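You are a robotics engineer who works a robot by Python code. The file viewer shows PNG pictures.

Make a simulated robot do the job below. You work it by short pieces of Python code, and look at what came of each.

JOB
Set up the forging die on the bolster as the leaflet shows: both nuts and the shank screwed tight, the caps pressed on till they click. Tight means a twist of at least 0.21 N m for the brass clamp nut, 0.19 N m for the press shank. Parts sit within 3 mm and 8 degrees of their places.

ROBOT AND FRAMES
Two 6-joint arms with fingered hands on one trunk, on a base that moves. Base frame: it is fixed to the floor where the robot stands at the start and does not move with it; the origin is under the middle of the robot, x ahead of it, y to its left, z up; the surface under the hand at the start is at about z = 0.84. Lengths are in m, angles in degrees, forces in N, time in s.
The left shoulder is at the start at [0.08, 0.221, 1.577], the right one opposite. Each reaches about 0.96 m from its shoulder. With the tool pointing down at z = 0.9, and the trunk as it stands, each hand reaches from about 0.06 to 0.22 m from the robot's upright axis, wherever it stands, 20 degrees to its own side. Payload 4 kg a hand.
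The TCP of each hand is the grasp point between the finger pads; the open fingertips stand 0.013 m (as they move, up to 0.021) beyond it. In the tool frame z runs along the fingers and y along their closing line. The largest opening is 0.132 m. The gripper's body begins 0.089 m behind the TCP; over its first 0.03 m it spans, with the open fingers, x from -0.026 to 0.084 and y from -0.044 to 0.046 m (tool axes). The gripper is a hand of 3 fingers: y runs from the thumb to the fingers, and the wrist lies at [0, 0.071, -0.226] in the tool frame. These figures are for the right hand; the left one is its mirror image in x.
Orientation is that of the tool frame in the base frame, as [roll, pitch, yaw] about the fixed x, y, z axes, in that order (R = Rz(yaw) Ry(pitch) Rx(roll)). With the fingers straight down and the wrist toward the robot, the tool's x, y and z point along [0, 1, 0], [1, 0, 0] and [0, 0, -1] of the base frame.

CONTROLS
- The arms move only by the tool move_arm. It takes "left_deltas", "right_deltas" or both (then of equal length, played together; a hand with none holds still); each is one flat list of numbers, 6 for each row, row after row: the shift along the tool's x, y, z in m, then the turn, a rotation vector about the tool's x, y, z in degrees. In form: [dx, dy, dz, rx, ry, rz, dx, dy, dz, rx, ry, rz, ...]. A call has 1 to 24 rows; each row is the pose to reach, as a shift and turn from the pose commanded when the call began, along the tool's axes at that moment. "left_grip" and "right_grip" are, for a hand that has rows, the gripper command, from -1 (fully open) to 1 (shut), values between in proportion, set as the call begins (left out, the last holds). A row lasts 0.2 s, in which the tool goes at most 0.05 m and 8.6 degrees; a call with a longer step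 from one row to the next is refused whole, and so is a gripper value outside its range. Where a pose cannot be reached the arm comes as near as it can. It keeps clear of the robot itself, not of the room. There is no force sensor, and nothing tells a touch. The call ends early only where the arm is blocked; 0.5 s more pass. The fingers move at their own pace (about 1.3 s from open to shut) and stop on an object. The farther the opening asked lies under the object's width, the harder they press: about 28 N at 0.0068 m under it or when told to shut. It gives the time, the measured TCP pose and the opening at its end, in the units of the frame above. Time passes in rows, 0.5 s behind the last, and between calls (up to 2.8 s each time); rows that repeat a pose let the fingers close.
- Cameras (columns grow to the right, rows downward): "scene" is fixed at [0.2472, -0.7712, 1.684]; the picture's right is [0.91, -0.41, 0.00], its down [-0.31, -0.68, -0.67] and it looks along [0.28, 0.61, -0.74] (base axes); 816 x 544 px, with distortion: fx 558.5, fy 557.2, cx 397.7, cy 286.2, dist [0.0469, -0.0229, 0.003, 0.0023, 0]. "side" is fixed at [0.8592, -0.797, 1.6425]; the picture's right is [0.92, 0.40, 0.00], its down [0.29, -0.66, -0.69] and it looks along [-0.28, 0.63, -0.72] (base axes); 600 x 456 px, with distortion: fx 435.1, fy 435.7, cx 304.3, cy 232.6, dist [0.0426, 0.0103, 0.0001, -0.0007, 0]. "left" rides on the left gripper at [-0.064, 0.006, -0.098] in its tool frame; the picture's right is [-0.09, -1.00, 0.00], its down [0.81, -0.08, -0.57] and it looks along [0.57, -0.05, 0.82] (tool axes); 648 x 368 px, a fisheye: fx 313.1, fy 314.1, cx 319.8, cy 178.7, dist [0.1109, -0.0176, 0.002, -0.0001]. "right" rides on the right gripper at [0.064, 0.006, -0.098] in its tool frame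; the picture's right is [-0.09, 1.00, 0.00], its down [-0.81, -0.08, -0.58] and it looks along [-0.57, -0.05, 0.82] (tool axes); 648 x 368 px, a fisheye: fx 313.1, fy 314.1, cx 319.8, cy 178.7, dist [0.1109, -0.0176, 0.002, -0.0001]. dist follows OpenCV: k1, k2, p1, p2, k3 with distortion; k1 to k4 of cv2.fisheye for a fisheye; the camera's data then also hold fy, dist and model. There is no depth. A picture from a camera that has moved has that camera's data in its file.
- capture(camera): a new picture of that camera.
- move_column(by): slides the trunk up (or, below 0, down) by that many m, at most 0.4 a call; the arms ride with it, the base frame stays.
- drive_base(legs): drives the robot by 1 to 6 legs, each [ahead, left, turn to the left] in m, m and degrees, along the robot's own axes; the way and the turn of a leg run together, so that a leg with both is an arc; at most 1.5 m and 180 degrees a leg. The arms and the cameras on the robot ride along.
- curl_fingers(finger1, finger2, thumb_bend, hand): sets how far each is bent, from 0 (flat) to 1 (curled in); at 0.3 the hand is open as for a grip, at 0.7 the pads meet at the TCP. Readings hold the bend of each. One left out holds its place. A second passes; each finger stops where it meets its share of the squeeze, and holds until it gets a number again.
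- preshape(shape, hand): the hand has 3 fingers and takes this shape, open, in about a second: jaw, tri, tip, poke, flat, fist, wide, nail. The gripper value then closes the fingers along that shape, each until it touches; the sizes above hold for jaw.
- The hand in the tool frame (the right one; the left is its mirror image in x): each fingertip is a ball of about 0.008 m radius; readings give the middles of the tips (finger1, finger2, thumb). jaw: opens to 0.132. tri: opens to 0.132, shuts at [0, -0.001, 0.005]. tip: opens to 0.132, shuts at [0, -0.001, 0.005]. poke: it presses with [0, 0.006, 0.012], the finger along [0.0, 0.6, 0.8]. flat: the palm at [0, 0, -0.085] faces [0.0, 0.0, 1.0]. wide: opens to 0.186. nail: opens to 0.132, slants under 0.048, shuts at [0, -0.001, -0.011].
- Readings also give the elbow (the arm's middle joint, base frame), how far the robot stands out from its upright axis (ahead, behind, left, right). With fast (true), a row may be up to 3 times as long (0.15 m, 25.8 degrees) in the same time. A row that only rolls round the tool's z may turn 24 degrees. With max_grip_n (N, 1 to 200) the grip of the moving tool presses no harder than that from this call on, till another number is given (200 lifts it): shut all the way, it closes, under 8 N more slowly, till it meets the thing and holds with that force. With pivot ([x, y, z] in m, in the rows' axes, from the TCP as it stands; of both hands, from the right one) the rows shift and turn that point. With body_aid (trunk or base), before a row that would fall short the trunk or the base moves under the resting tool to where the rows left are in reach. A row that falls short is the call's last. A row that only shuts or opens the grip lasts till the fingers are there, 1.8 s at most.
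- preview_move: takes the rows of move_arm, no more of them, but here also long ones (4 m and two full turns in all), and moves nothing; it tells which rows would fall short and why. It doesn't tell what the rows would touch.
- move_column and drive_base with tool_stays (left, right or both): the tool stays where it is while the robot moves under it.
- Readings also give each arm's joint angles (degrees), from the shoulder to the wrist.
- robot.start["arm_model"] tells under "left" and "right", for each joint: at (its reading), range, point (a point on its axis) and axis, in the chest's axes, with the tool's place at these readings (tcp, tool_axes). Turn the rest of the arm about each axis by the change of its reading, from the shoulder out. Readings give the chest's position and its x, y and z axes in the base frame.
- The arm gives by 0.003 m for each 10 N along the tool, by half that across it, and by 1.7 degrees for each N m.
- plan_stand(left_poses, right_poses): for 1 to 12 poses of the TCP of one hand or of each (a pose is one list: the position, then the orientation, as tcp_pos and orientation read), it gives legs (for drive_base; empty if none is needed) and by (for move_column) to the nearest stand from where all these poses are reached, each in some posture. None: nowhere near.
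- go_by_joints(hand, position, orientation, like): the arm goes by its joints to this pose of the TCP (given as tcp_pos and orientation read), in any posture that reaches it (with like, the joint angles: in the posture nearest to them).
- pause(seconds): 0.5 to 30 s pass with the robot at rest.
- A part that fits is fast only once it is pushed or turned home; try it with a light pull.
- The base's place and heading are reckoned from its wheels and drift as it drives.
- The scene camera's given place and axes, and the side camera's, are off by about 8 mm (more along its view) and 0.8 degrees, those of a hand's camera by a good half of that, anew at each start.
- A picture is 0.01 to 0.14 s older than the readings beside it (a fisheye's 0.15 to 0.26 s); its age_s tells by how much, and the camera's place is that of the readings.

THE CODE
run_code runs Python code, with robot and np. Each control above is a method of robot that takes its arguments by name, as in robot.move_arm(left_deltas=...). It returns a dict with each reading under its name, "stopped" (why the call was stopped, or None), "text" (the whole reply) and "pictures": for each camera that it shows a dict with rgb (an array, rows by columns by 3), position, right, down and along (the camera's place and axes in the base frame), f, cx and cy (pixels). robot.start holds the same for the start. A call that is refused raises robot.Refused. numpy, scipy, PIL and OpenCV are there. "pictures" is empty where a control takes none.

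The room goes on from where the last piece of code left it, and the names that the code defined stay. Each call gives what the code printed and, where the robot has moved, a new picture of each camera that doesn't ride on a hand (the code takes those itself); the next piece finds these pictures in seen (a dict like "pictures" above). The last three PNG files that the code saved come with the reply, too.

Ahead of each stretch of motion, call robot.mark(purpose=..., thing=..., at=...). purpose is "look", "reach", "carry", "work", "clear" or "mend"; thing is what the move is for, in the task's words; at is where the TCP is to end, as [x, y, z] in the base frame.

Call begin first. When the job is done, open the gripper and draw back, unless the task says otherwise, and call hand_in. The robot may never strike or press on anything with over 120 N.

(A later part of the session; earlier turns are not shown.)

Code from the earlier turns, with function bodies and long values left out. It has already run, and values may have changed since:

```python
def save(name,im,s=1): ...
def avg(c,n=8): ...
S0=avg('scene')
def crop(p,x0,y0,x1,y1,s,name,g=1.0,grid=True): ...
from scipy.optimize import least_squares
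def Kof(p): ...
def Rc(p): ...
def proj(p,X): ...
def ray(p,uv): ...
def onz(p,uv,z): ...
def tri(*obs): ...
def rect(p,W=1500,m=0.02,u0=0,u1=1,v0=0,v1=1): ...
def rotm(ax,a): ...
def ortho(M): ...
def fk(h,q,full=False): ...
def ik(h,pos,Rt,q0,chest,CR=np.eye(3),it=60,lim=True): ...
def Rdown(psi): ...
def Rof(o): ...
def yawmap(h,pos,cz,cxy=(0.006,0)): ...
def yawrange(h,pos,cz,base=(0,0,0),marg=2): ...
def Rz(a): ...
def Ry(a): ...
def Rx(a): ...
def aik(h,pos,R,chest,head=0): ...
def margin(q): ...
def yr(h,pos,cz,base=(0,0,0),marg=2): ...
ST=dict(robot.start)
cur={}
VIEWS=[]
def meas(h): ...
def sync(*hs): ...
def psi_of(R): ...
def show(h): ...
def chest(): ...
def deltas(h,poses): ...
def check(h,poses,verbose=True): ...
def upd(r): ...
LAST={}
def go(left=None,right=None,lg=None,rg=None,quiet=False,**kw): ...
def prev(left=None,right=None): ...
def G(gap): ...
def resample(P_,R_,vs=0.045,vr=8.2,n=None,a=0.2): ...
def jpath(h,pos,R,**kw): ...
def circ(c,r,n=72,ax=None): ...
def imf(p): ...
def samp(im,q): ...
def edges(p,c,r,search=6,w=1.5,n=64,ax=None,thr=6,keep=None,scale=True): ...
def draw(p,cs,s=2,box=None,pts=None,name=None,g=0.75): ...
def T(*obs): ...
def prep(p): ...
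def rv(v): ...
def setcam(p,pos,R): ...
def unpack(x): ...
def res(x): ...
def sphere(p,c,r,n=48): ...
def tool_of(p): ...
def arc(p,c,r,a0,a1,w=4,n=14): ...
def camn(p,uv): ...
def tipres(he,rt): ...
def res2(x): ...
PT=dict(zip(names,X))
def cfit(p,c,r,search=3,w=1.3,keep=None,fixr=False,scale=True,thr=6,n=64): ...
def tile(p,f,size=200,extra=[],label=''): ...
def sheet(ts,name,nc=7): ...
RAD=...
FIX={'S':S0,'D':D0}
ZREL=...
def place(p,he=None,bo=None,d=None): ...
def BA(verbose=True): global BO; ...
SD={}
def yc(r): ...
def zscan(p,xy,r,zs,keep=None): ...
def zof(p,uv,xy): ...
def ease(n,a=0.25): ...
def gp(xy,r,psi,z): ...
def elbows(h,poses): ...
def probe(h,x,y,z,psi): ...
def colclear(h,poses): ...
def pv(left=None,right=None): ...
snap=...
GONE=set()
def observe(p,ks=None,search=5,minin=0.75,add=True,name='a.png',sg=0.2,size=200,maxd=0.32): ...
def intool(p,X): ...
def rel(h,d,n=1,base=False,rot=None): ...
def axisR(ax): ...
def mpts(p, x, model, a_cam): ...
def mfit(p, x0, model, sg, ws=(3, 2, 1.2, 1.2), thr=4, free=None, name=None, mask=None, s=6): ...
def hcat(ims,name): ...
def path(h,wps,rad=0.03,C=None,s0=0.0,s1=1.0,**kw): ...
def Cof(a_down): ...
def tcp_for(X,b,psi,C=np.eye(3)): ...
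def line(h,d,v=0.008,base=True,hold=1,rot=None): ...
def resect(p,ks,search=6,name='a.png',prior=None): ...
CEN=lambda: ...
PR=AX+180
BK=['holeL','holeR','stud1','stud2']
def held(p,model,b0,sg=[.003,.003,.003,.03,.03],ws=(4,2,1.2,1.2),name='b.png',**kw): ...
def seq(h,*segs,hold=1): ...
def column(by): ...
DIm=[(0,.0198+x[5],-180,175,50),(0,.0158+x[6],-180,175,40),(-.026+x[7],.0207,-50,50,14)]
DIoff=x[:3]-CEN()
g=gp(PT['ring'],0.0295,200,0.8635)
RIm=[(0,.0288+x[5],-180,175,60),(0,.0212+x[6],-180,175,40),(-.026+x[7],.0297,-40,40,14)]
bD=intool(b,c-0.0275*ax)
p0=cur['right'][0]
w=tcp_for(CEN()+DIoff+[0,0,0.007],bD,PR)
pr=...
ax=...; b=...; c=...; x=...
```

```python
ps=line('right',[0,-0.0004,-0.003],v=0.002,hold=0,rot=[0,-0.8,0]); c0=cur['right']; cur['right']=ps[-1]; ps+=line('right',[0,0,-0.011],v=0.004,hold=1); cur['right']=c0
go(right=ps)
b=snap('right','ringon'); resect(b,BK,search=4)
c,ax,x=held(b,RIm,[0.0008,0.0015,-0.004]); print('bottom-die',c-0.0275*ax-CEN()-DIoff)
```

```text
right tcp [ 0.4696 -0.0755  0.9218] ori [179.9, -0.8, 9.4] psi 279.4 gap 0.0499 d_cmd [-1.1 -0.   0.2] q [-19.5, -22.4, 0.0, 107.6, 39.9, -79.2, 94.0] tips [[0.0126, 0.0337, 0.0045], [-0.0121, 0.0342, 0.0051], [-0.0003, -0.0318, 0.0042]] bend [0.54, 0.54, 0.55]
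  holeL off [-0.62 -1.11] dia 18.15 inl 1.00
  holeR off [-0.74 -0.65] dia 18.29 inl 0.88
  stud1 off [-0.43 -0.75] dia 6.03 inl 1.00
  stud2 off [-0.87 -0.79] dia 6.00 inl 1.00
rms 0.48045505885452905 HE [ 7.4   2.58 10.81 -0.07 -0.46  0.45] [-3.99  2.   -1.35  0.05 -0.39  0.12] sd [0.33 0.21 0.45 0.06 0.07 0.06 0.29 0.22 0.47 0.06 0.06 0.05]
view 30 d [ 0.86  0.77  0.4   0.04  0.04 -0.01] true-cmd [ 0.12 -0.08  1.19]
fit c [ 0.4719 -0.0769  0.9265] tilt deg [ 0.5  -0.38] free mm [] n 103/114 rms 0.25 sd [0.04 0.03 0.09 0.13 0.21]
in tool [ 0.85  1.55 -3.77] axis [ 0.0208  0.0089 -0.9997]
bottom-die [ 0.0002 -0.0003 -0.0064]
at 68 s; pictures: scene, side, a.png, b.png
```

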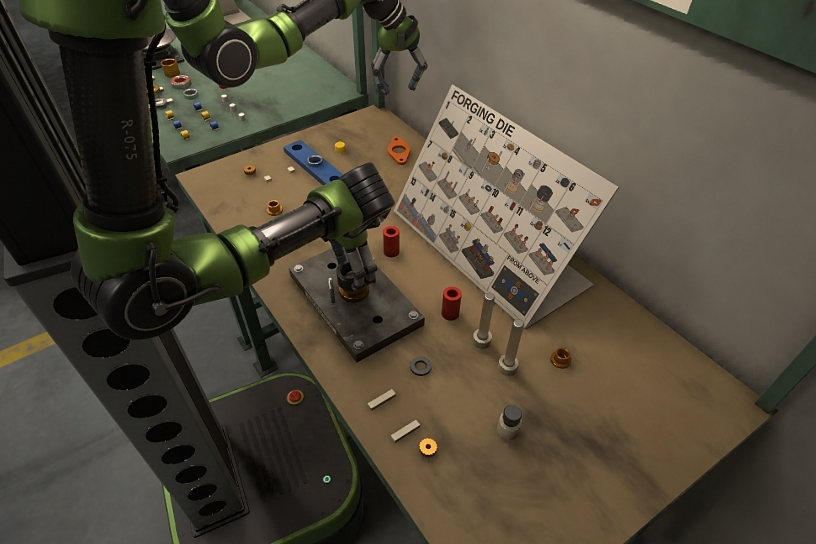

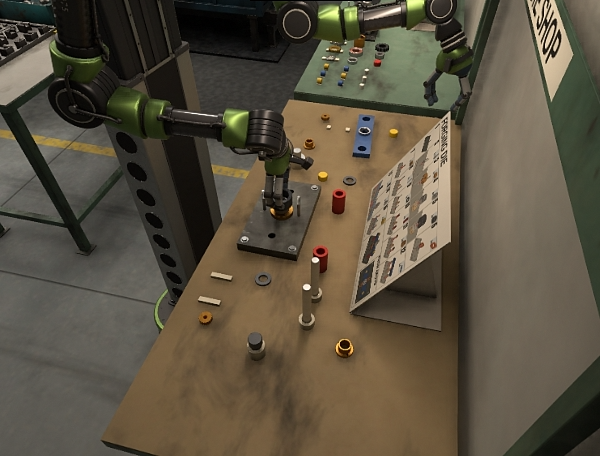

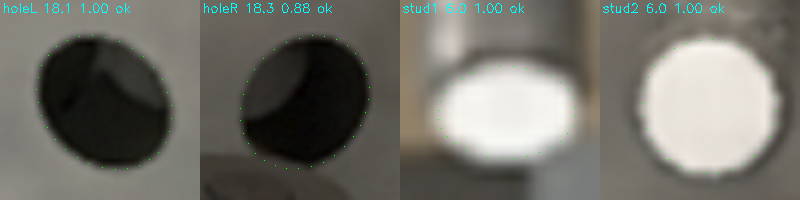

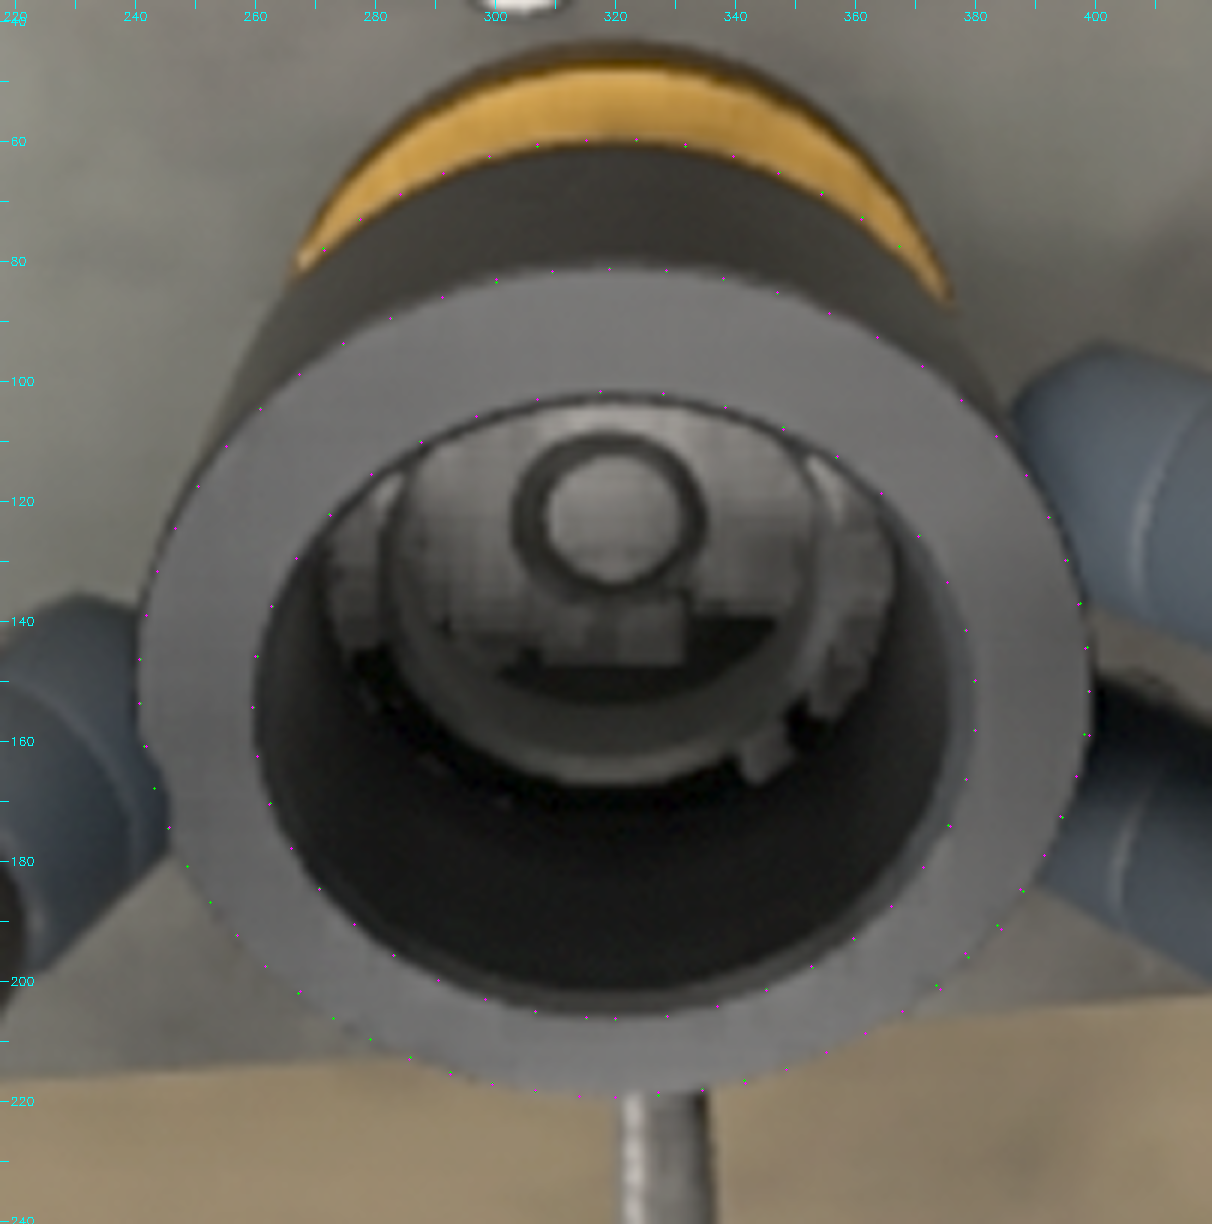

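```python
go(right=seq('right',([0,0.0002,-0.0203],0.006),hold=0))
robot.mark(purpose="clear",thing="shrink ring",at=[0.472,-0.076,0.97])
go(right=rel('right',[0,0,0])*2,rg=G(0.072))
b=snap('right','ringrel'); resect(b,BK,search=4)
x,im=mfit(b,[*(CEN()+[0,0,.039]),0,0],RIm[:2],[.003,.003,.003,.02,.02],ws=(4,2,1.2),name='b.png'); RIoff=x[:3]-CEN(); print('ring',RIoff)
# clamp plate from the left hand's pictures
a=snap('left','orhigh'); a['sg']=[.001,.001,.002,.002,.002,.002]
PT['or1']=np.array([0.7522,0.3001,0.8475]);PT['or2']=np.array([0.779,0.3887,0.8475]); RAD.update(or1=.0048,or2=.0048); ZREL+=[('or1','orC'),('or2','orC')]
observe(VIEWS[0],['or1','or2'],search=3,name=None)
observe(VIEWS[16],['or1','or2','orC','cap2'],search=6,name='c.png'); VIEWS[16]['sg']=[.002,.002,.005,.002,.002,.002]
BA(False); print(PT['or1'],PT['or2'],PT['orC'],SD['orC'],VIEWS[16]['d'])
observe(a,['or1','or2','orC','cap2'],search=6,name='a.png'); BA(2); print(PT['or1'],PT['or2'],PT['orC'],SD['orC'],np.degrees(np.arctan2(*(PT['or2']-PT['or1'])[1::-1])),a['t']-a['cmd'][0])
```

```text
right tcp [ 0.471  -0.0759  0.9013] ori [179.9, -0.8, 9.4] psi 279.4 gap 0.0499 d_cmd [ 0.3 -0.6  0. ] q [-19.4, -21.7, 0.0, 103.5, 40.4, -76.7, 91.8] tips [[0.0126, 0.0337, 0.0045], [-0.0121, 0.0342, 0.0051], [-0.0003, -0.0318, 0.0042]] bend [0.54, 0.54, 0.55]
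right tcp [ 0.4706 -0.076   0.9008] ori [179.9, -0.8, 9.4] psi 279.4 gap 0.0704 d_cmd [-0.1 -0.7 -0.5] q [-19.5, -21.7, 0.0, 103.5, 40.4, -76.7, 91.7] tips [[0.0124, 0.0441, 0.0051], [-0.0124, 0.0442, 0.0051], [-0.0004, -0.0455, 0.0043]] bend [0.48, 0.48, 0.48]
  holeL off [0.38 0.19] dia 18.28 inl 1.00
  stud1 off [-0.05  0.04] dia 6.23 inl 1.00
  stud2 off [0.42 0.03] dia 6.04 inl 1.00
rms 0.47749408876455274 HE [ 7.4   2.58 10.81 -0.06 -0.46  0.45] [-4.    2.   -1.35  0.05 -0.39  0.12] sd [0.33 0.21 0.45 0.06 0.07 0.05 0.29 0.22 0.47 0.06 0.06 0.05]
view 31 d [-0.45 -0.04 -0.32  0.03 -0.01  0.04] true-cmd [-0.36 -0.55  0.03]
fit c [ 0.4717 -0.0768  0.9053] tilt deg [ 0.39 -0.21] free mm [] n 86/100 rms 0.27 sd [0.06 0.03 0.14 0.24 0.24]
ring [-0.0002 -0.0001  0.0388]
  or1 off [-1.48 -1.37] dia 9.24 inl 1.00
  or2 off [-1.25 -1.05] dia 9.46 inl 0.98
  orC off [-0.86 -1.37] dia 36.28 inl 1.00
  cap2 off [ 0.02 -1.33] dia 26.99 inl 0.94
rms 0.4721957006226392 HE [ 7.4   2.58 10.81 -0.06 -0.46  0.45] [-4.    2.   -1.36  0.05 -0.38  0.12] sd [0.33 0.21 0.45 0.06 0.07 0.05 0.29 0.22 0.47 0.06 0.05 0.05]
[0.7515 0.3002 0.8486] [0.7784 0.3888 0.8486] [0.765  0.3445 0.8486] [0.0006 0.0006 0.0007] [ 0.0007  0.0011  0.0007  0.0001  0.     -0.0001]
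  or1 off [-1.68  0.19] dia 8.95 inl 1.00
  orC off [-1.72 -0.19] dia 36.09 inl 1.00
rms 0.4727665141891172 HE [ 7.48  2.58 10.87 -0.05 -0.47  0.44] [-4.05  1.99 -1.31  0.05 -0.38  0.12] sd [0.33 0.21 0.45 0.06 0.07 0.05 0.29 0.22 0.47 0.06 0.05 0.05]
31 r ringrel [-0.54 -0.09 -0.3   0.03 -0.01  0.04] rms 0.1 []
32 l orhigh [ 1.16  0.17  0.76  0.   -0.04  0.01] rms 0.2 []
[0.7511 0.3002 0.8488] [0.778  0.3886 0.8488] [0.7646 0.3444 0.8488] [0.0005 0.0005 0.0007] 73.05682993509583 [0.0014 0.0011 0.001 ]
at 71 s; pictures: scene, side, b.png, c.png, a.png
```

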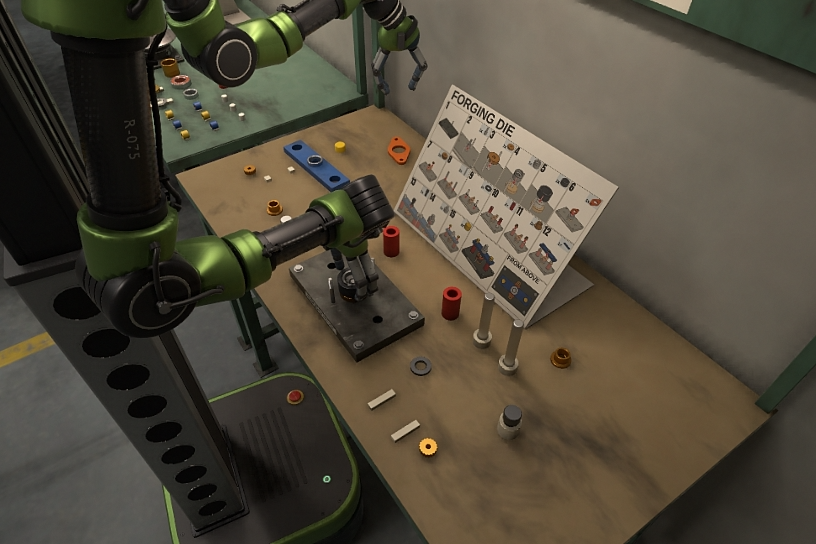

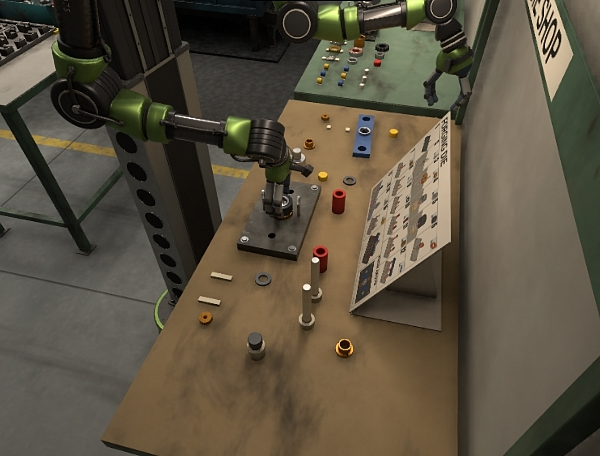

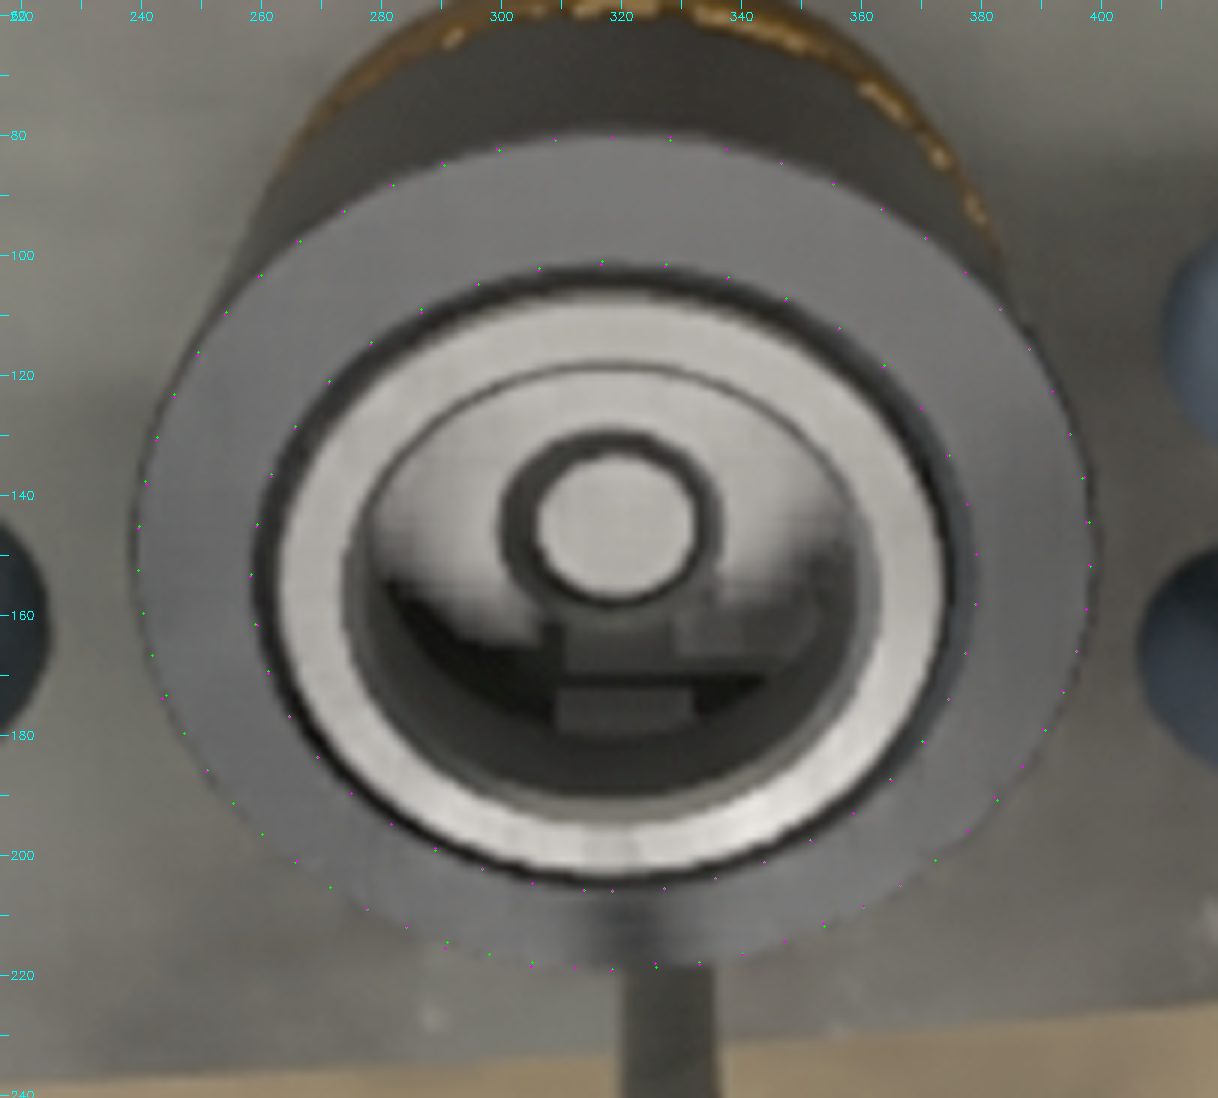

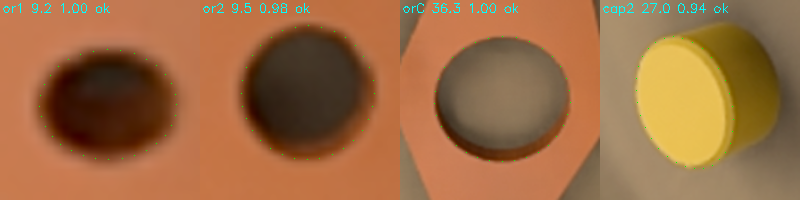

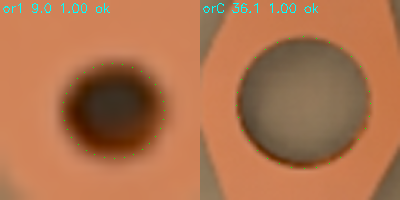

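```python
for h in ('left','right'):
    for k in ('stud1','stud2'):
        print(h,k,[yr(h,[*PT[k][:2],z],1.577,(0.1775,0,0)) for z in (0.945,0.925)])
cur['left']=(cur['left'][0]+[0.0008,0.0006,0.0003],cur['left'][1])
psO=163.06; y=Rdown(psO)[:,1]; cO=PT['orC'][:2]-0.001*y[:2]
pl=path('left',[(*cO,0.92,psO),(*cO,0.8558,psO)],vs=0.03,a=0.3)
g=gp(PT['nutR'],0.0138,215,0.8565); p0=cur['right'][0]
pr=path('right',[(p0[0],p0[1],0.975,PR),(0.485,-0.25,0.97,255),(g[0],g[1],0.92,215),g],rad=[0.035,0.08,0.04],vs=0.045,a=0.25)
if pv(pl,pr):
    robot.mark(purpose="reach",thing="clamp plate (left hand) and brass clamp nut (right hand)",at=[float(cO[0]),float(cO[1]),0.856])
    go(pl,pr+[pr[-1]]*2,lg=G(0.078),rg=G(0.066))
    a=snap('left','orpre2'); b=snap('right','nutpre')
    draw(a,[(PT[k],RAD[k]) for k in ['or1','or2','orC']],2,name='l.png'); draw(b,[(PT['nutR'],.004),(PT['nutR'],.0138)],2,name='r.png')
    b['sg']=[.0007,.0007,.002,.002,.002,.002]; a['sg']=[.001]*3+[.002]*3
    observe(a,['or1','or2','orC','cap2'],search=6,name=None); observe(b,['nutR','washR','punch'],search=6); BA(2)
    print(intool(a,PT['orC']),intool(a,PT['or1']),intool(a,PT['or2']),a['t']-a['cmd'][0]); print(intool(b,PT['nutR']),b['t']-b['cmd'][0])
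```

```text
left stud1 ['5-110 130-235', '0-110 125-240 360-360']
left stud2 ['15-125 140-250', '10-125 140-255']
right stud1 ['110-210 225-330', '100-210 225-335']
right stud2 ['100-200 220-320', '95-200 220-330']
left rows 8 min margin 30.7 at 0 step 0.028 0.0 jump 7
   column 0.284 elbow z 1.220
right rows 15 min margin 18.3 at 6 step 0.042 7.7 jump 11
   column 0.064 elbow z 1.202
right hand would fall short: row 7 (row 7: the arm would meet the robot's body; short by 0.038 m and 7.0 degrees; another posture of the arm reaches the last pose; with body_aid the robot looks for a place from which the rows are in reach)
at 71 s; pictures: scene, side
```

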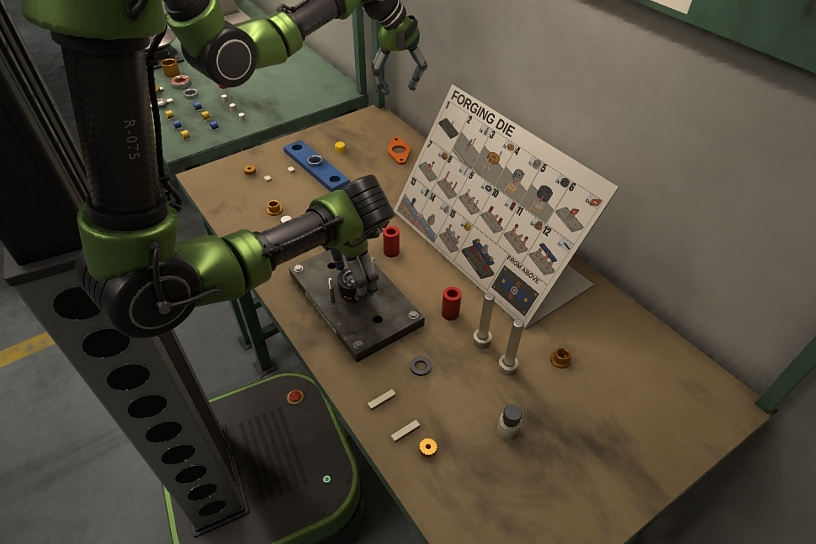

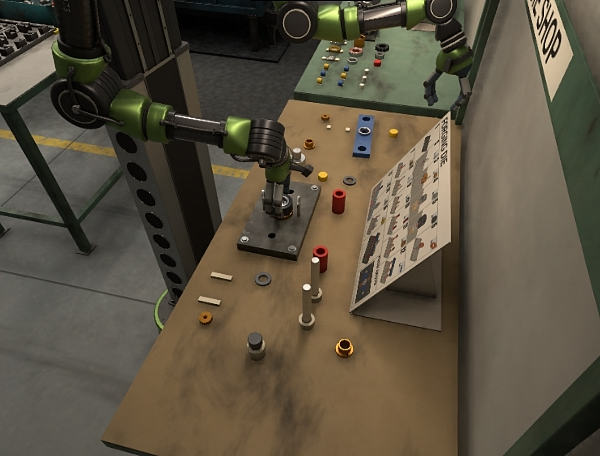

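```python
print(onz(S0,[(390.5,433.5),(416,419.5),(419,424),(394,440)],0.847),PT['nutR'])
g=gp(PT['nutR'],0.0138,222,0.8565); p0=cur['right'][0]
pr=path('right',[(p0[0],p0[1],0.975,PR),(0.51,-0.26,0.965,268),(0.49,-0.38,0.935,240),(g[0],g[1],0.90,222),g],rad=[0.035,0.08,0.05,0.03],vs=0.045,a=0.25)
if pv(pl,pr):
    robot.mark(purpose="reach",thing="clamp plate (left hand) and brass clamp nut (right hand)",at=[float(cO[0]),float(cO[1]),0.856])
    # the fingers narrow only after they have risen past the ring
    go(pl,pr[:-2]+[pr[-3]],lg=G(0.078))
    a=snap('left','orpre2'); b=snap('right','nutpre')
    draw(a,[(PT[k],RAD[k]) for k in ['or1','or2','orC']],2,name='l.png'); draw(b,[(PT['nutR'],.004),(PT['nutR'],.0138)],2,name='r.png')
    b['sg']=[.001,.001,.005,.002,.002,.002]; a['sg']=[.001]*3+[.002]*3
    observe(a,['or1','or2','orC','cap2'],search=6,name=None); observe(b,['nutR','washR','punch'],search=8); BA(2)
    print(intool(a,PT['orC']),intool(a,PT['or1']),intool(a,PT['or2']),a['t']-a['cmd'][0]); print(intool(b,PT['nutR']),b['t']-b['cmd'][0])
```

```text
[[ 0.4167 -0.3709  0.847 ]
 [ 0.4648 -0.366   0.847 ]
 [ 0.4657 -0.3753  0.847 ]
 [ 0.4171 -0.3835  0.847 ]] [ 0.4592 -0.4189  0.8553]
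left rows 8 min margin 30.7 at 0 step 0.028 0.0 jump 7
   column 0.284 elbow z 1.220
right rows 15 min margin 10.4 at 6 step 0.044 8.1 jump 11
   column 0.096 elbow z 1.202
every row is in reach
left tcp [0.7655 0.3436 0.8575] ori [179.9, -0.1, -106.7] psi 163.3 gap 0.0772 d_cmd [-0.  -0.5  1.7] q [18.5, 17.3, 0.0, 53.9, 33.9, -42.0, 125.1] tips [[-0.012, 0.0476, 0.0052], [0.0118, 0.0472, 0.0048], [0.0007, -0.0483, 0.0033]] bend [0.46, 0.47, 0.47]
right tcp [ 0.4612 -0.4194  0.8771] ori [179.8, 0.1, -47.7] psi 222.3 gap 0.0705 d_cmd [ 1.  -1.4  0.7] q [58.8, -12.7, 0.0, 92.4, 39.0, -89.0, 74.9] tips [[0.0124, 0.0441, 0.0051], [-0.0124, 0.0442, 0.0051], [-0.0004, -0.0455, 0.0043]] bend [0.48, 0.48, 0.48]
  or1 off [-0.26 -0.93] dia 9.29 inl 0.98
  or2 off [-0.25 -0.57] dia 9.43 inl 1.00
  orC off [-0.29 -0.68] dia 36.44 inl 1.00
  nutR off [ 0.47 -2.91] dia 8.24 inl 1.00
rms 0.47150492634065533 HE [ 7.5   2.58 10.9  -0.05 -0.47  0.44] [-4.04  1.97 -1.33  0.05 -0.38  0.11] sd [0.32 0.21 0.44 0.06 0.06 0.05 0.29 0.22 0.46 0.06 0.05 0.05]
33 l orpre2 [ 0.16  0.38 -0.24  0.01 -0.   -0.03] rms 0.1 []
34 r nutpre [ 0.73  1.1   4.29  0.01 -0.   -0.  ] rms 0.1 []
[-0.0002  0.0009  0.008 ] [0.046 0.001 0.008] [-0.0464  0.0008  0.0079] [-0.0002 -0.0003  0.001 ]
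[-0.0011  0.003   0.0264] [0.0019 0.0002 0.0053]
at 74 s; pictures: scene, side, l.png, r.png, a.png
```

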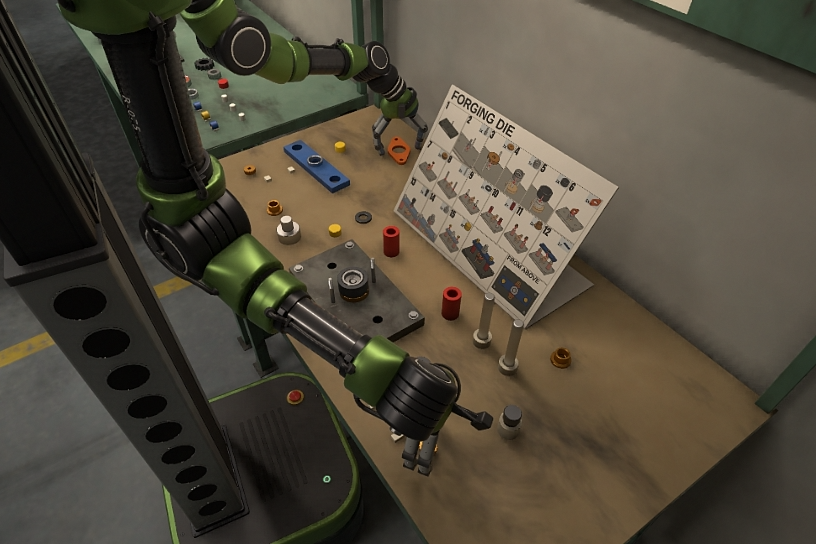

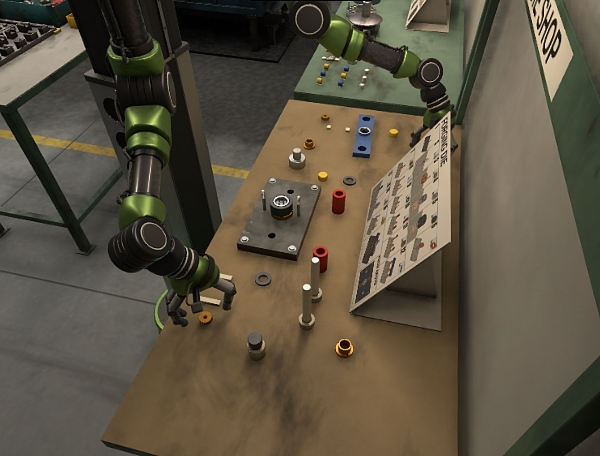

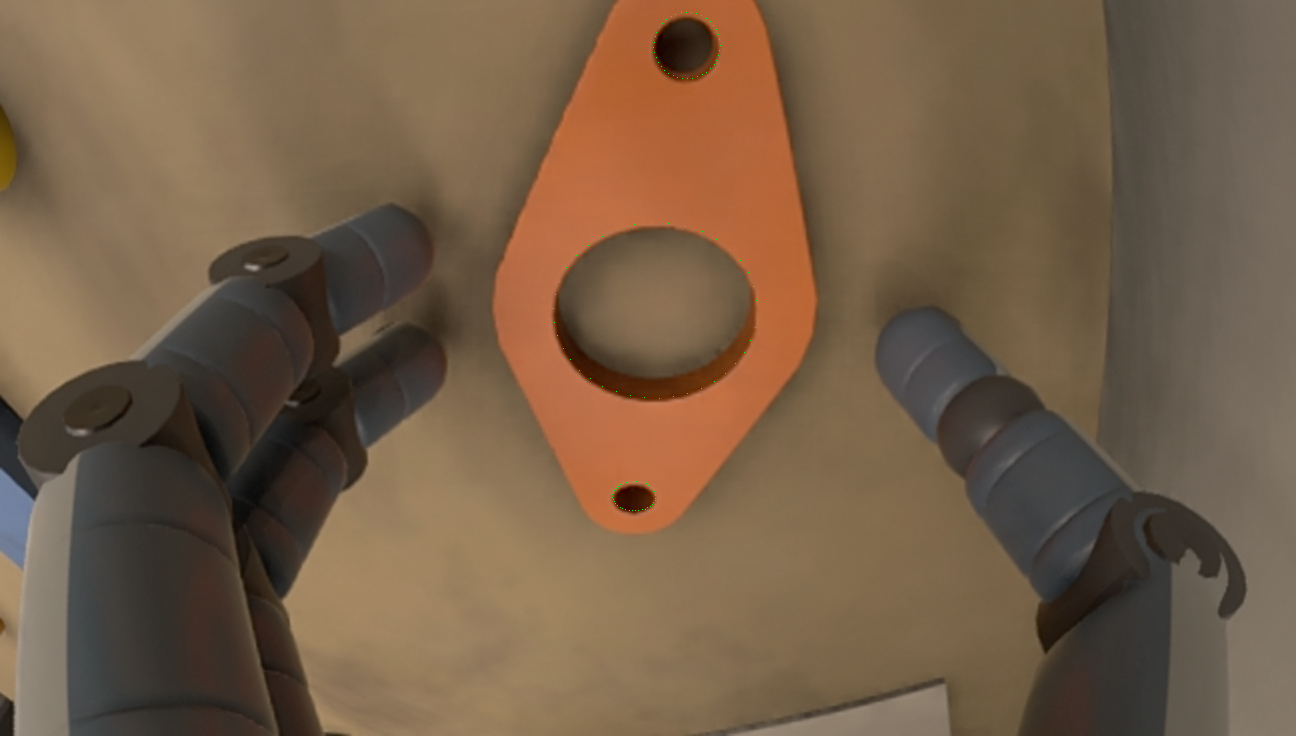

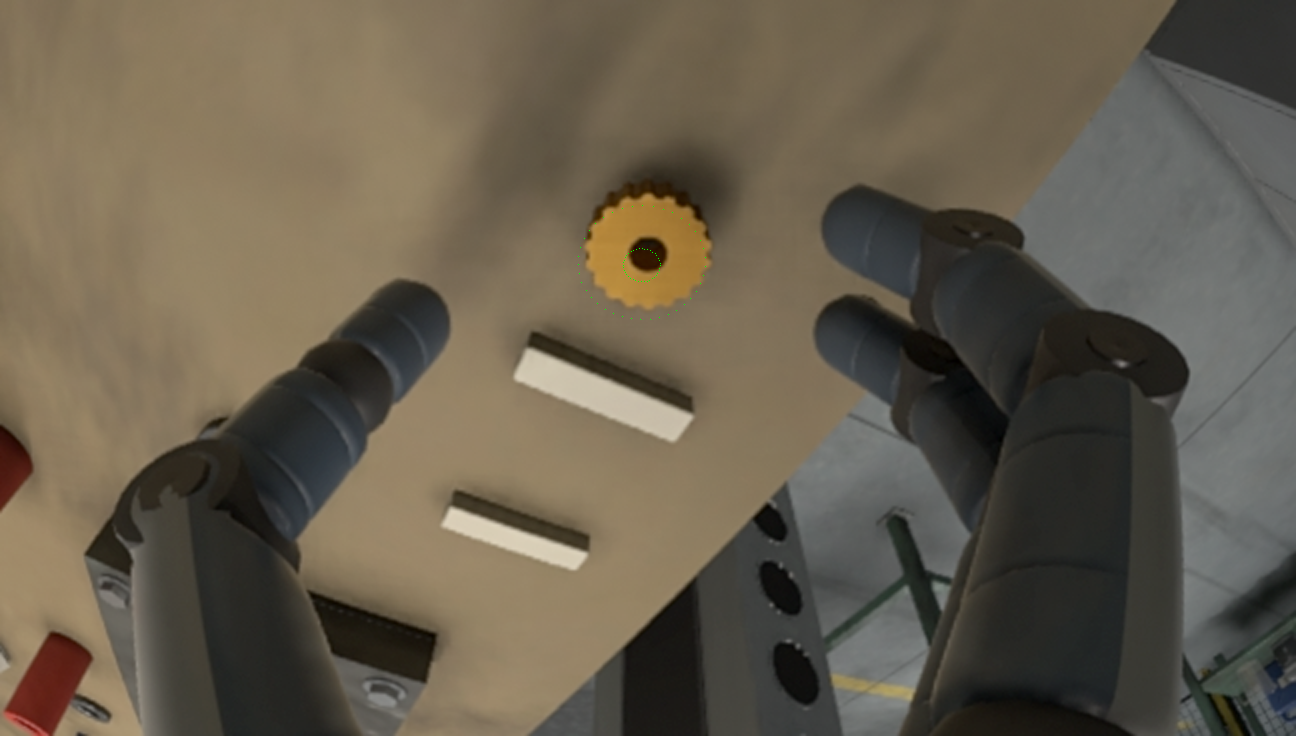

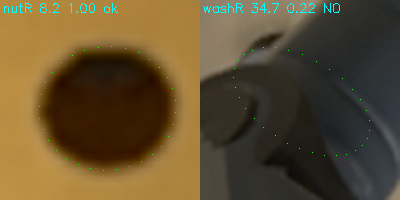

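```python
x,im=mfit(a,[*PT['orC'],0,0],[(0,.0182,-180,175,50),(-.007,.0182,120,240,20)],[.001,.001,.0001,1e-4,1e-4],free=[(1,0)],ws=(4,2,1.2),name='a.png')
th=0.007-x[5]; print('thickness',th)
dz=min(0.003,intool(a,PT['orC'])[2]+th-0.0128); print(dz)
robot.mark(purpose="reach",thing="clamp plate",at=[float(cO[0]),float(cO[1]),0.854])
go(rel('left',[0,0,dz])*2)
go(rel('left',[0,0,0])*5,lg=1,max_grip_n=14)
a=snap('left','orgrip')
def plate_pose(p,c0,ang0,name='b.png',R1=.0182,R2=.00468,L=.0461,search=True):
    # rigid three-hole plate: centre, two tilts, heading
    def pts(x):
        R=axisR([x[3],x[4],1]); u=R@np.array([np.cos(x[5]),np.sin(x[5]),0]); return [(x[:3],R1,R),(x[:3]+L*u,R2,R),(x[:3]-L*u,R2,R)]
    x=np.r_[c0,0,0,np.radians(ang0)]; x0=x.copy()
    for it in range(2):
        E=[edges(p,c,r,(7 if it==0 and search else 0),1.3,n=48,ax=R,scale=False) for c,r,R in pts(x)]
        def f(y):
            out=[]
            for (c,r,R),e in zip(pts(y),E):
                if e is None or len(e)<8: continue
                v=ray(p,e); t=((c-p['position'])@R[:,2])/(v@R[:,2]); X=p['position']+v*t[:,None]
                out.append((np.linalg.norm(X-c,axis=1)-r)/t*313/0.4)
            return np.r_[np.concatenate(out),(y-x0)/[.005,.005,.005,.2,.2,.2]]
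        x=least_squares(f,x,loss='soft_l1',x_scale=[.001]*3+[.02]*3).x; x=least_squares(f,x,loss='cauchy',x_scale=[.001]*3+[.02]*3).x
    rr=f(x)[:-6]*.4; print('plate c',x[:3],'tilt',np.round(np.degrees(x[3:5]),2),'head %.2f'%np.degrees(x[5]),'inl %d/%d'%((np.abs(rr)<.6).sum(),len(rr)),'in tool',np.round(intool(p,x[:3])*1000,2))
    if name: draw(p,pts(x),3,(120,0,540,300),name=name)
    return x,pts(x)
x,pp=plate_pose(a,a['t']+a['Rt']@[0,0.001,0.0055],73.06)
```

```text
fit c [0.7645 0.3442 0.8487] tilt deg [-0. -0.] free mm [-0.72] n 69/70 rms 0.18 sd [0.04 0.06 0.08 0.01 0.01]
thickness 0.007715703214738651
0.0028931269389401316
left tcp [0.7644 0.3442 0.8547] ori [179.8, -0.2, -106.7] psi 163.3 gap 0.0775 d_cmd [-1.1  0.1  1.8] q [18.4, 17.8, 0.0, 52.7, 34.2, -41.4, 124.7] tips [[-0.012, 0.0476, 0.0052], [0.0118, 0.0472, 0.0048], [0.0007, -0.0483, 0.0033]] bend [0.46, 0.46, 0.47]
left tcp [0.7663 0.3441 0.854 ] ori [179.8, -0.1, -106.7] psi 163.3 gap 0.0506 d_cmd [0.8 0.  1.1] q [18.4, 17.8, 0.0, 52.7, 34.1, -41.4, 124.7] tips [[-0.0121, 0.0343, 0.0042], [0.0122, 0.0348, 0.0048], [-0.0001, -0.0328, 0.0033]] bend [0.54, 0.54, 0.55]
plate c [0.7646 0.3441 0.8483] tilt [0.34 0.08] head 73.12 inl 143/144 in tool [0.29 1.71 5.68]
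at 77 s; pictures: scene, side, a.png, b.png
```

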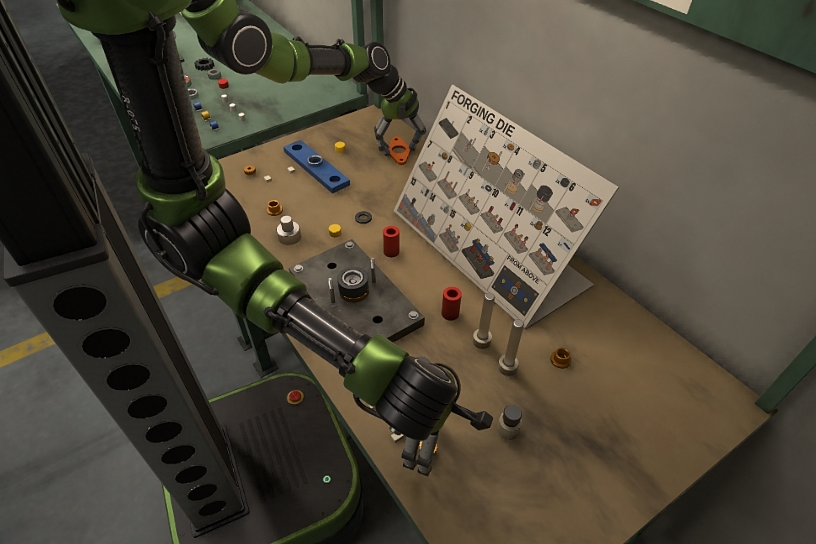

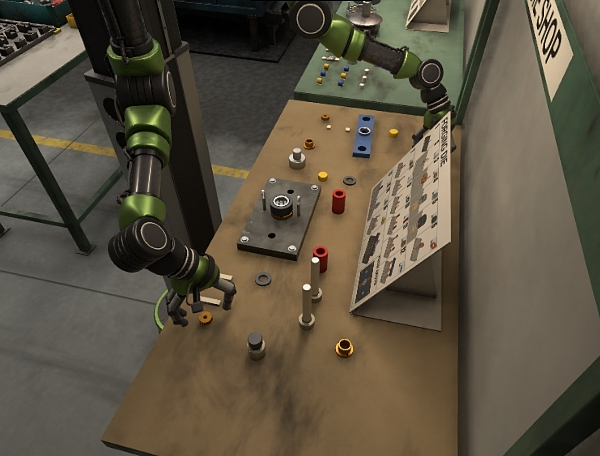

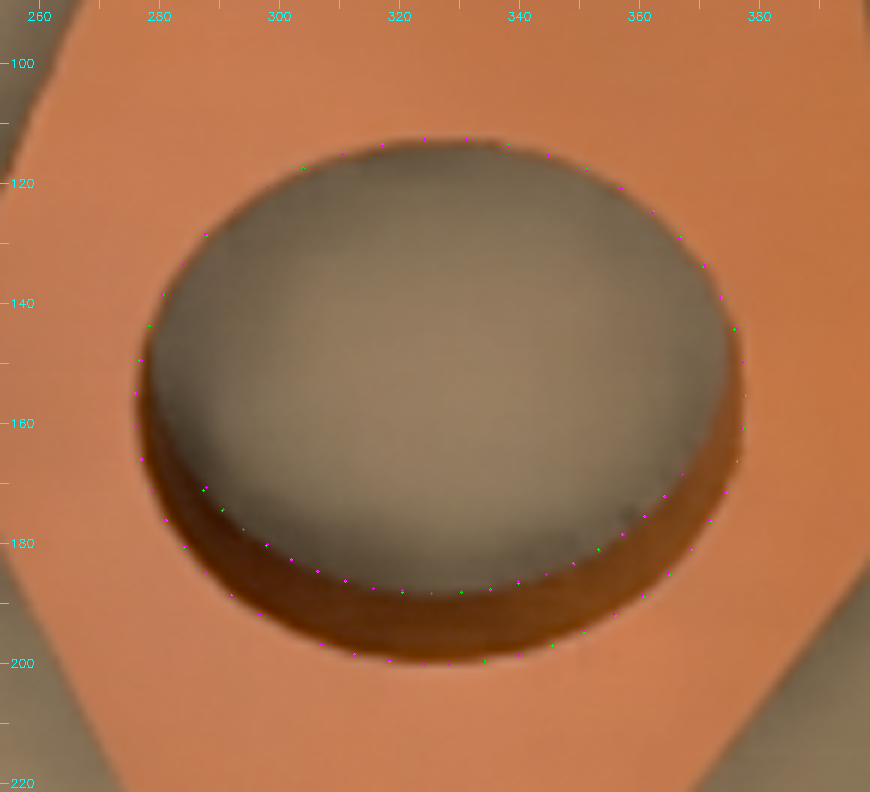

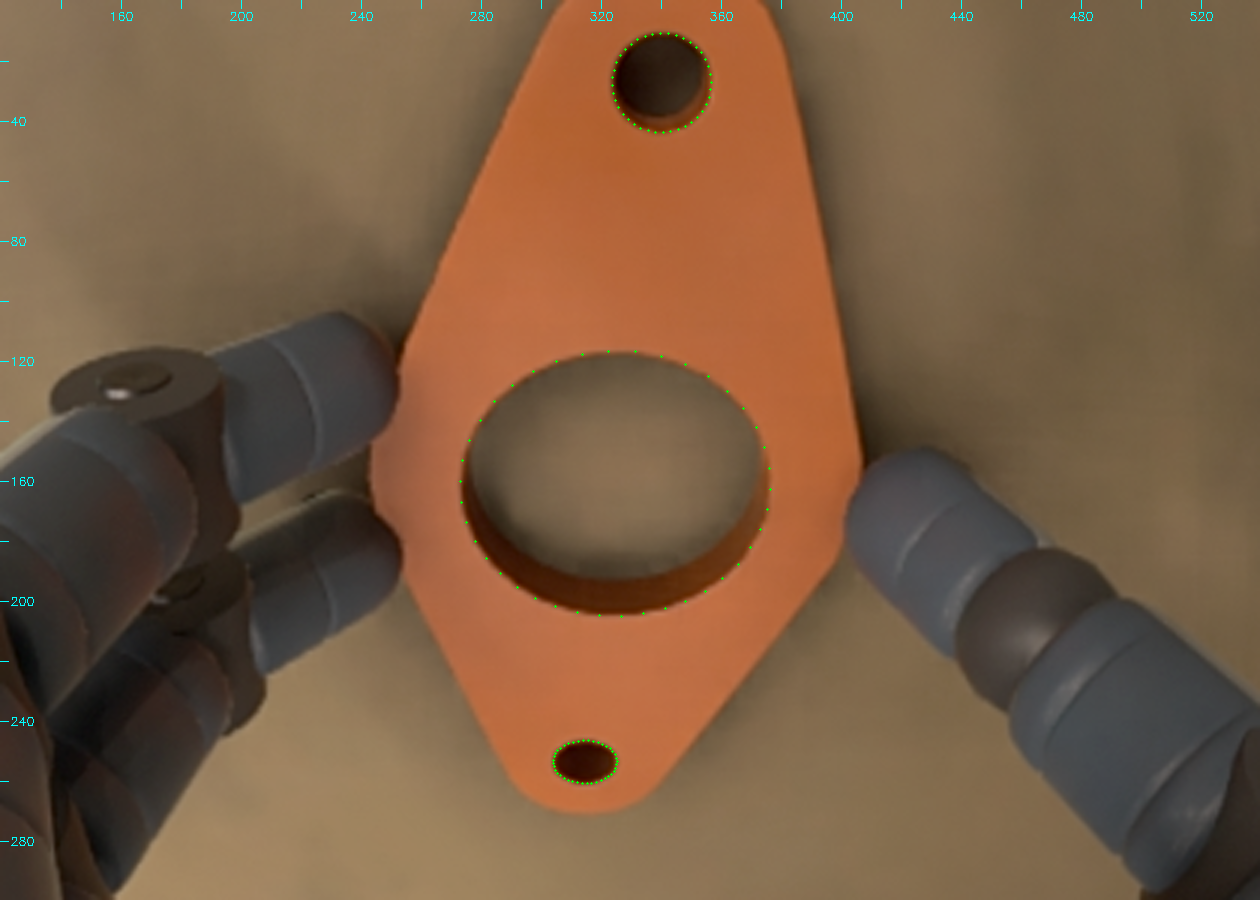

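```python
GONE|={'or1','or2','orC'}
robot.mark(purpose="carry",thing="clamp plate",at=[0.472,-0.078,0.919])
go(line('left',[0,0,0.03],v=0.009,hold=0))
a=snap('left','orlift'); x,pp=plate_pose(a,a['t']+a['Rt']@[0.0003,0.0017,0.0057],73.1)
```

```text
left tcp [0.7645 0.3446 0.8837] ori [179.9, -0.2, -106.7] psi 163.3 gap 0.0395 d_cmd [-1.   0.5  0.8] q [18.5, 15.2, 0.0, 61.7, 30.7, -46.8, 129.5] tips [[-0.0118, 0.0284, 0.0052], [0.0123, 0.0282, 0.0044], [0.0013, -0.026, 0.0036]] bend [0.58, 0.58, 0.59]
plate c [0.7645 0.3435 0.8724] tilt [-1.98 -0.05] head 72.93 inl 118/126 in tool [ 0.36  0.55 10.75]
at 78 s; pictures: scene, side, b.png
```

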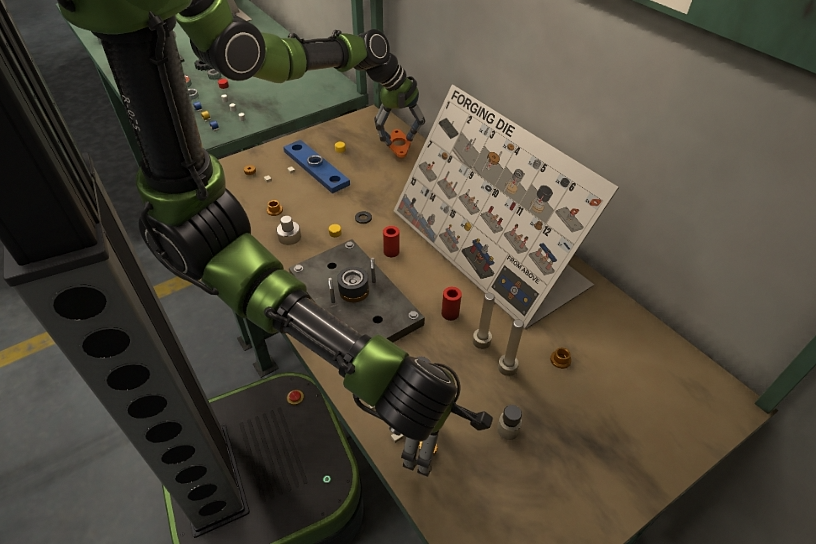

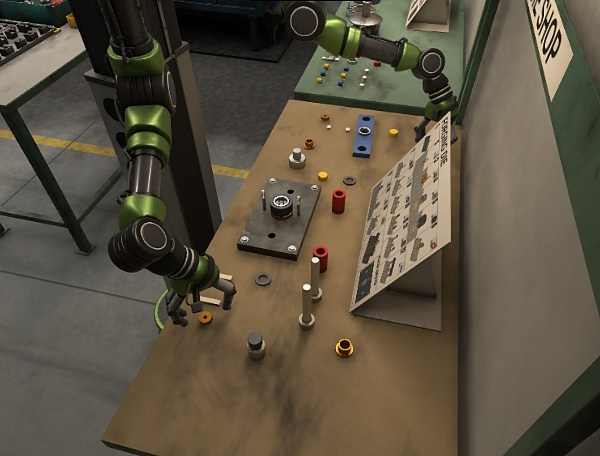

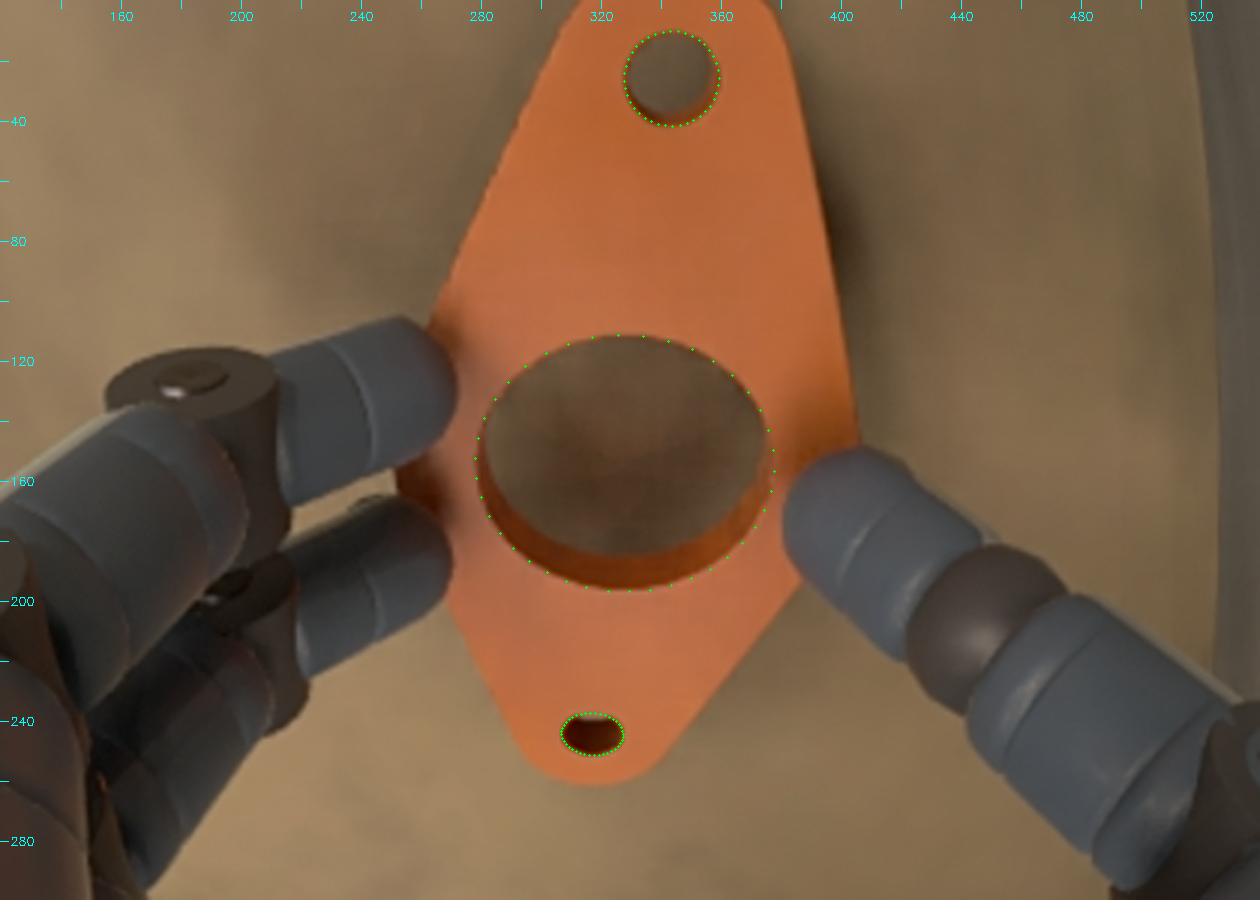

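```python
S=avg('scene'); D=avg('side')
for p,t in ((S,'S'),(D,'D')): setcam(p,FIX[t]['position'],Rc(FIX[t]))
def fixed(n=6):
    S=avg('scene',n); D=avg('side',n)
    for p,t in ((S,'S'),(D,'D')): setcam(p,FIX[t]['position'],Rc(FIX[t]))
    return S,D
a2=snap('left','x'); VIEWS.pop()
i1=draw(S,[(c,r,R) for c,r,R in pp],12,(365,95,435,175)); i2=crop(a2,220,90,450,230,4,None,.7)
hcat([i1,i2],'a.png'); print(LAST['r']['text'])
```

```text
clock: 78.2
left_tcp_pos: [0.7645, 0.3446, 0.8837]
left_orientation: [179.9, -0.2, -106.7]
left_finger_gap: 0.0395
left_shape: jaw
left_bend: [0.58, 0.58, 0.59]
left_fingertips: [[-0.0118, 0.0284, 0.0052], [0.0123, 0.0282, 0.0044], [0.0013, -0.026, 0.0036]]
left_joint angles: [18.5, 15.2, 0.0, 61.7, 30.7, -46.8, 129.5]
left_elbow: [0.3885, 0.2605, 1.2256]
right_tcp_pos: [0.4608, -0.4192, 0.8768]
right_orientation: [179.7, 0.0, -47.7]
right_finger_gap: 0.0705
right_shape: jaw
right_bend: [0.48, 0.48, 0.48]
right_fingertips: [[0.0124, 0.0441, 0.0051], [-0.0124, 0.0442, 0.0051], [-0.0004, -0.0455, 0.0043]]
right_joint angles: [58.8, -12.7, 0.0, 92.3, 38.9, -88.9, 74.8]
right_elbow: [0.2358, -0.1841, 1.2034]
left joints allow a turn about the tool's z of: [80.0, -20.0]
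trunk travel left (down, up): [-0.829, 0.011]
robot x, y, heading: [0.1827, -0.0, -0.0]
stands out: [0.653, 0.29, 0.436, 0.525]
chest position: [0.1821, -0.0001, 1.5774]
chest axes: [[1.0, -0.0006, -0.0019], [0.0006, 1.0, -0.0002], [0.0019, 0.0002, 1.0]]
at 78 s; pictures: a.png
```

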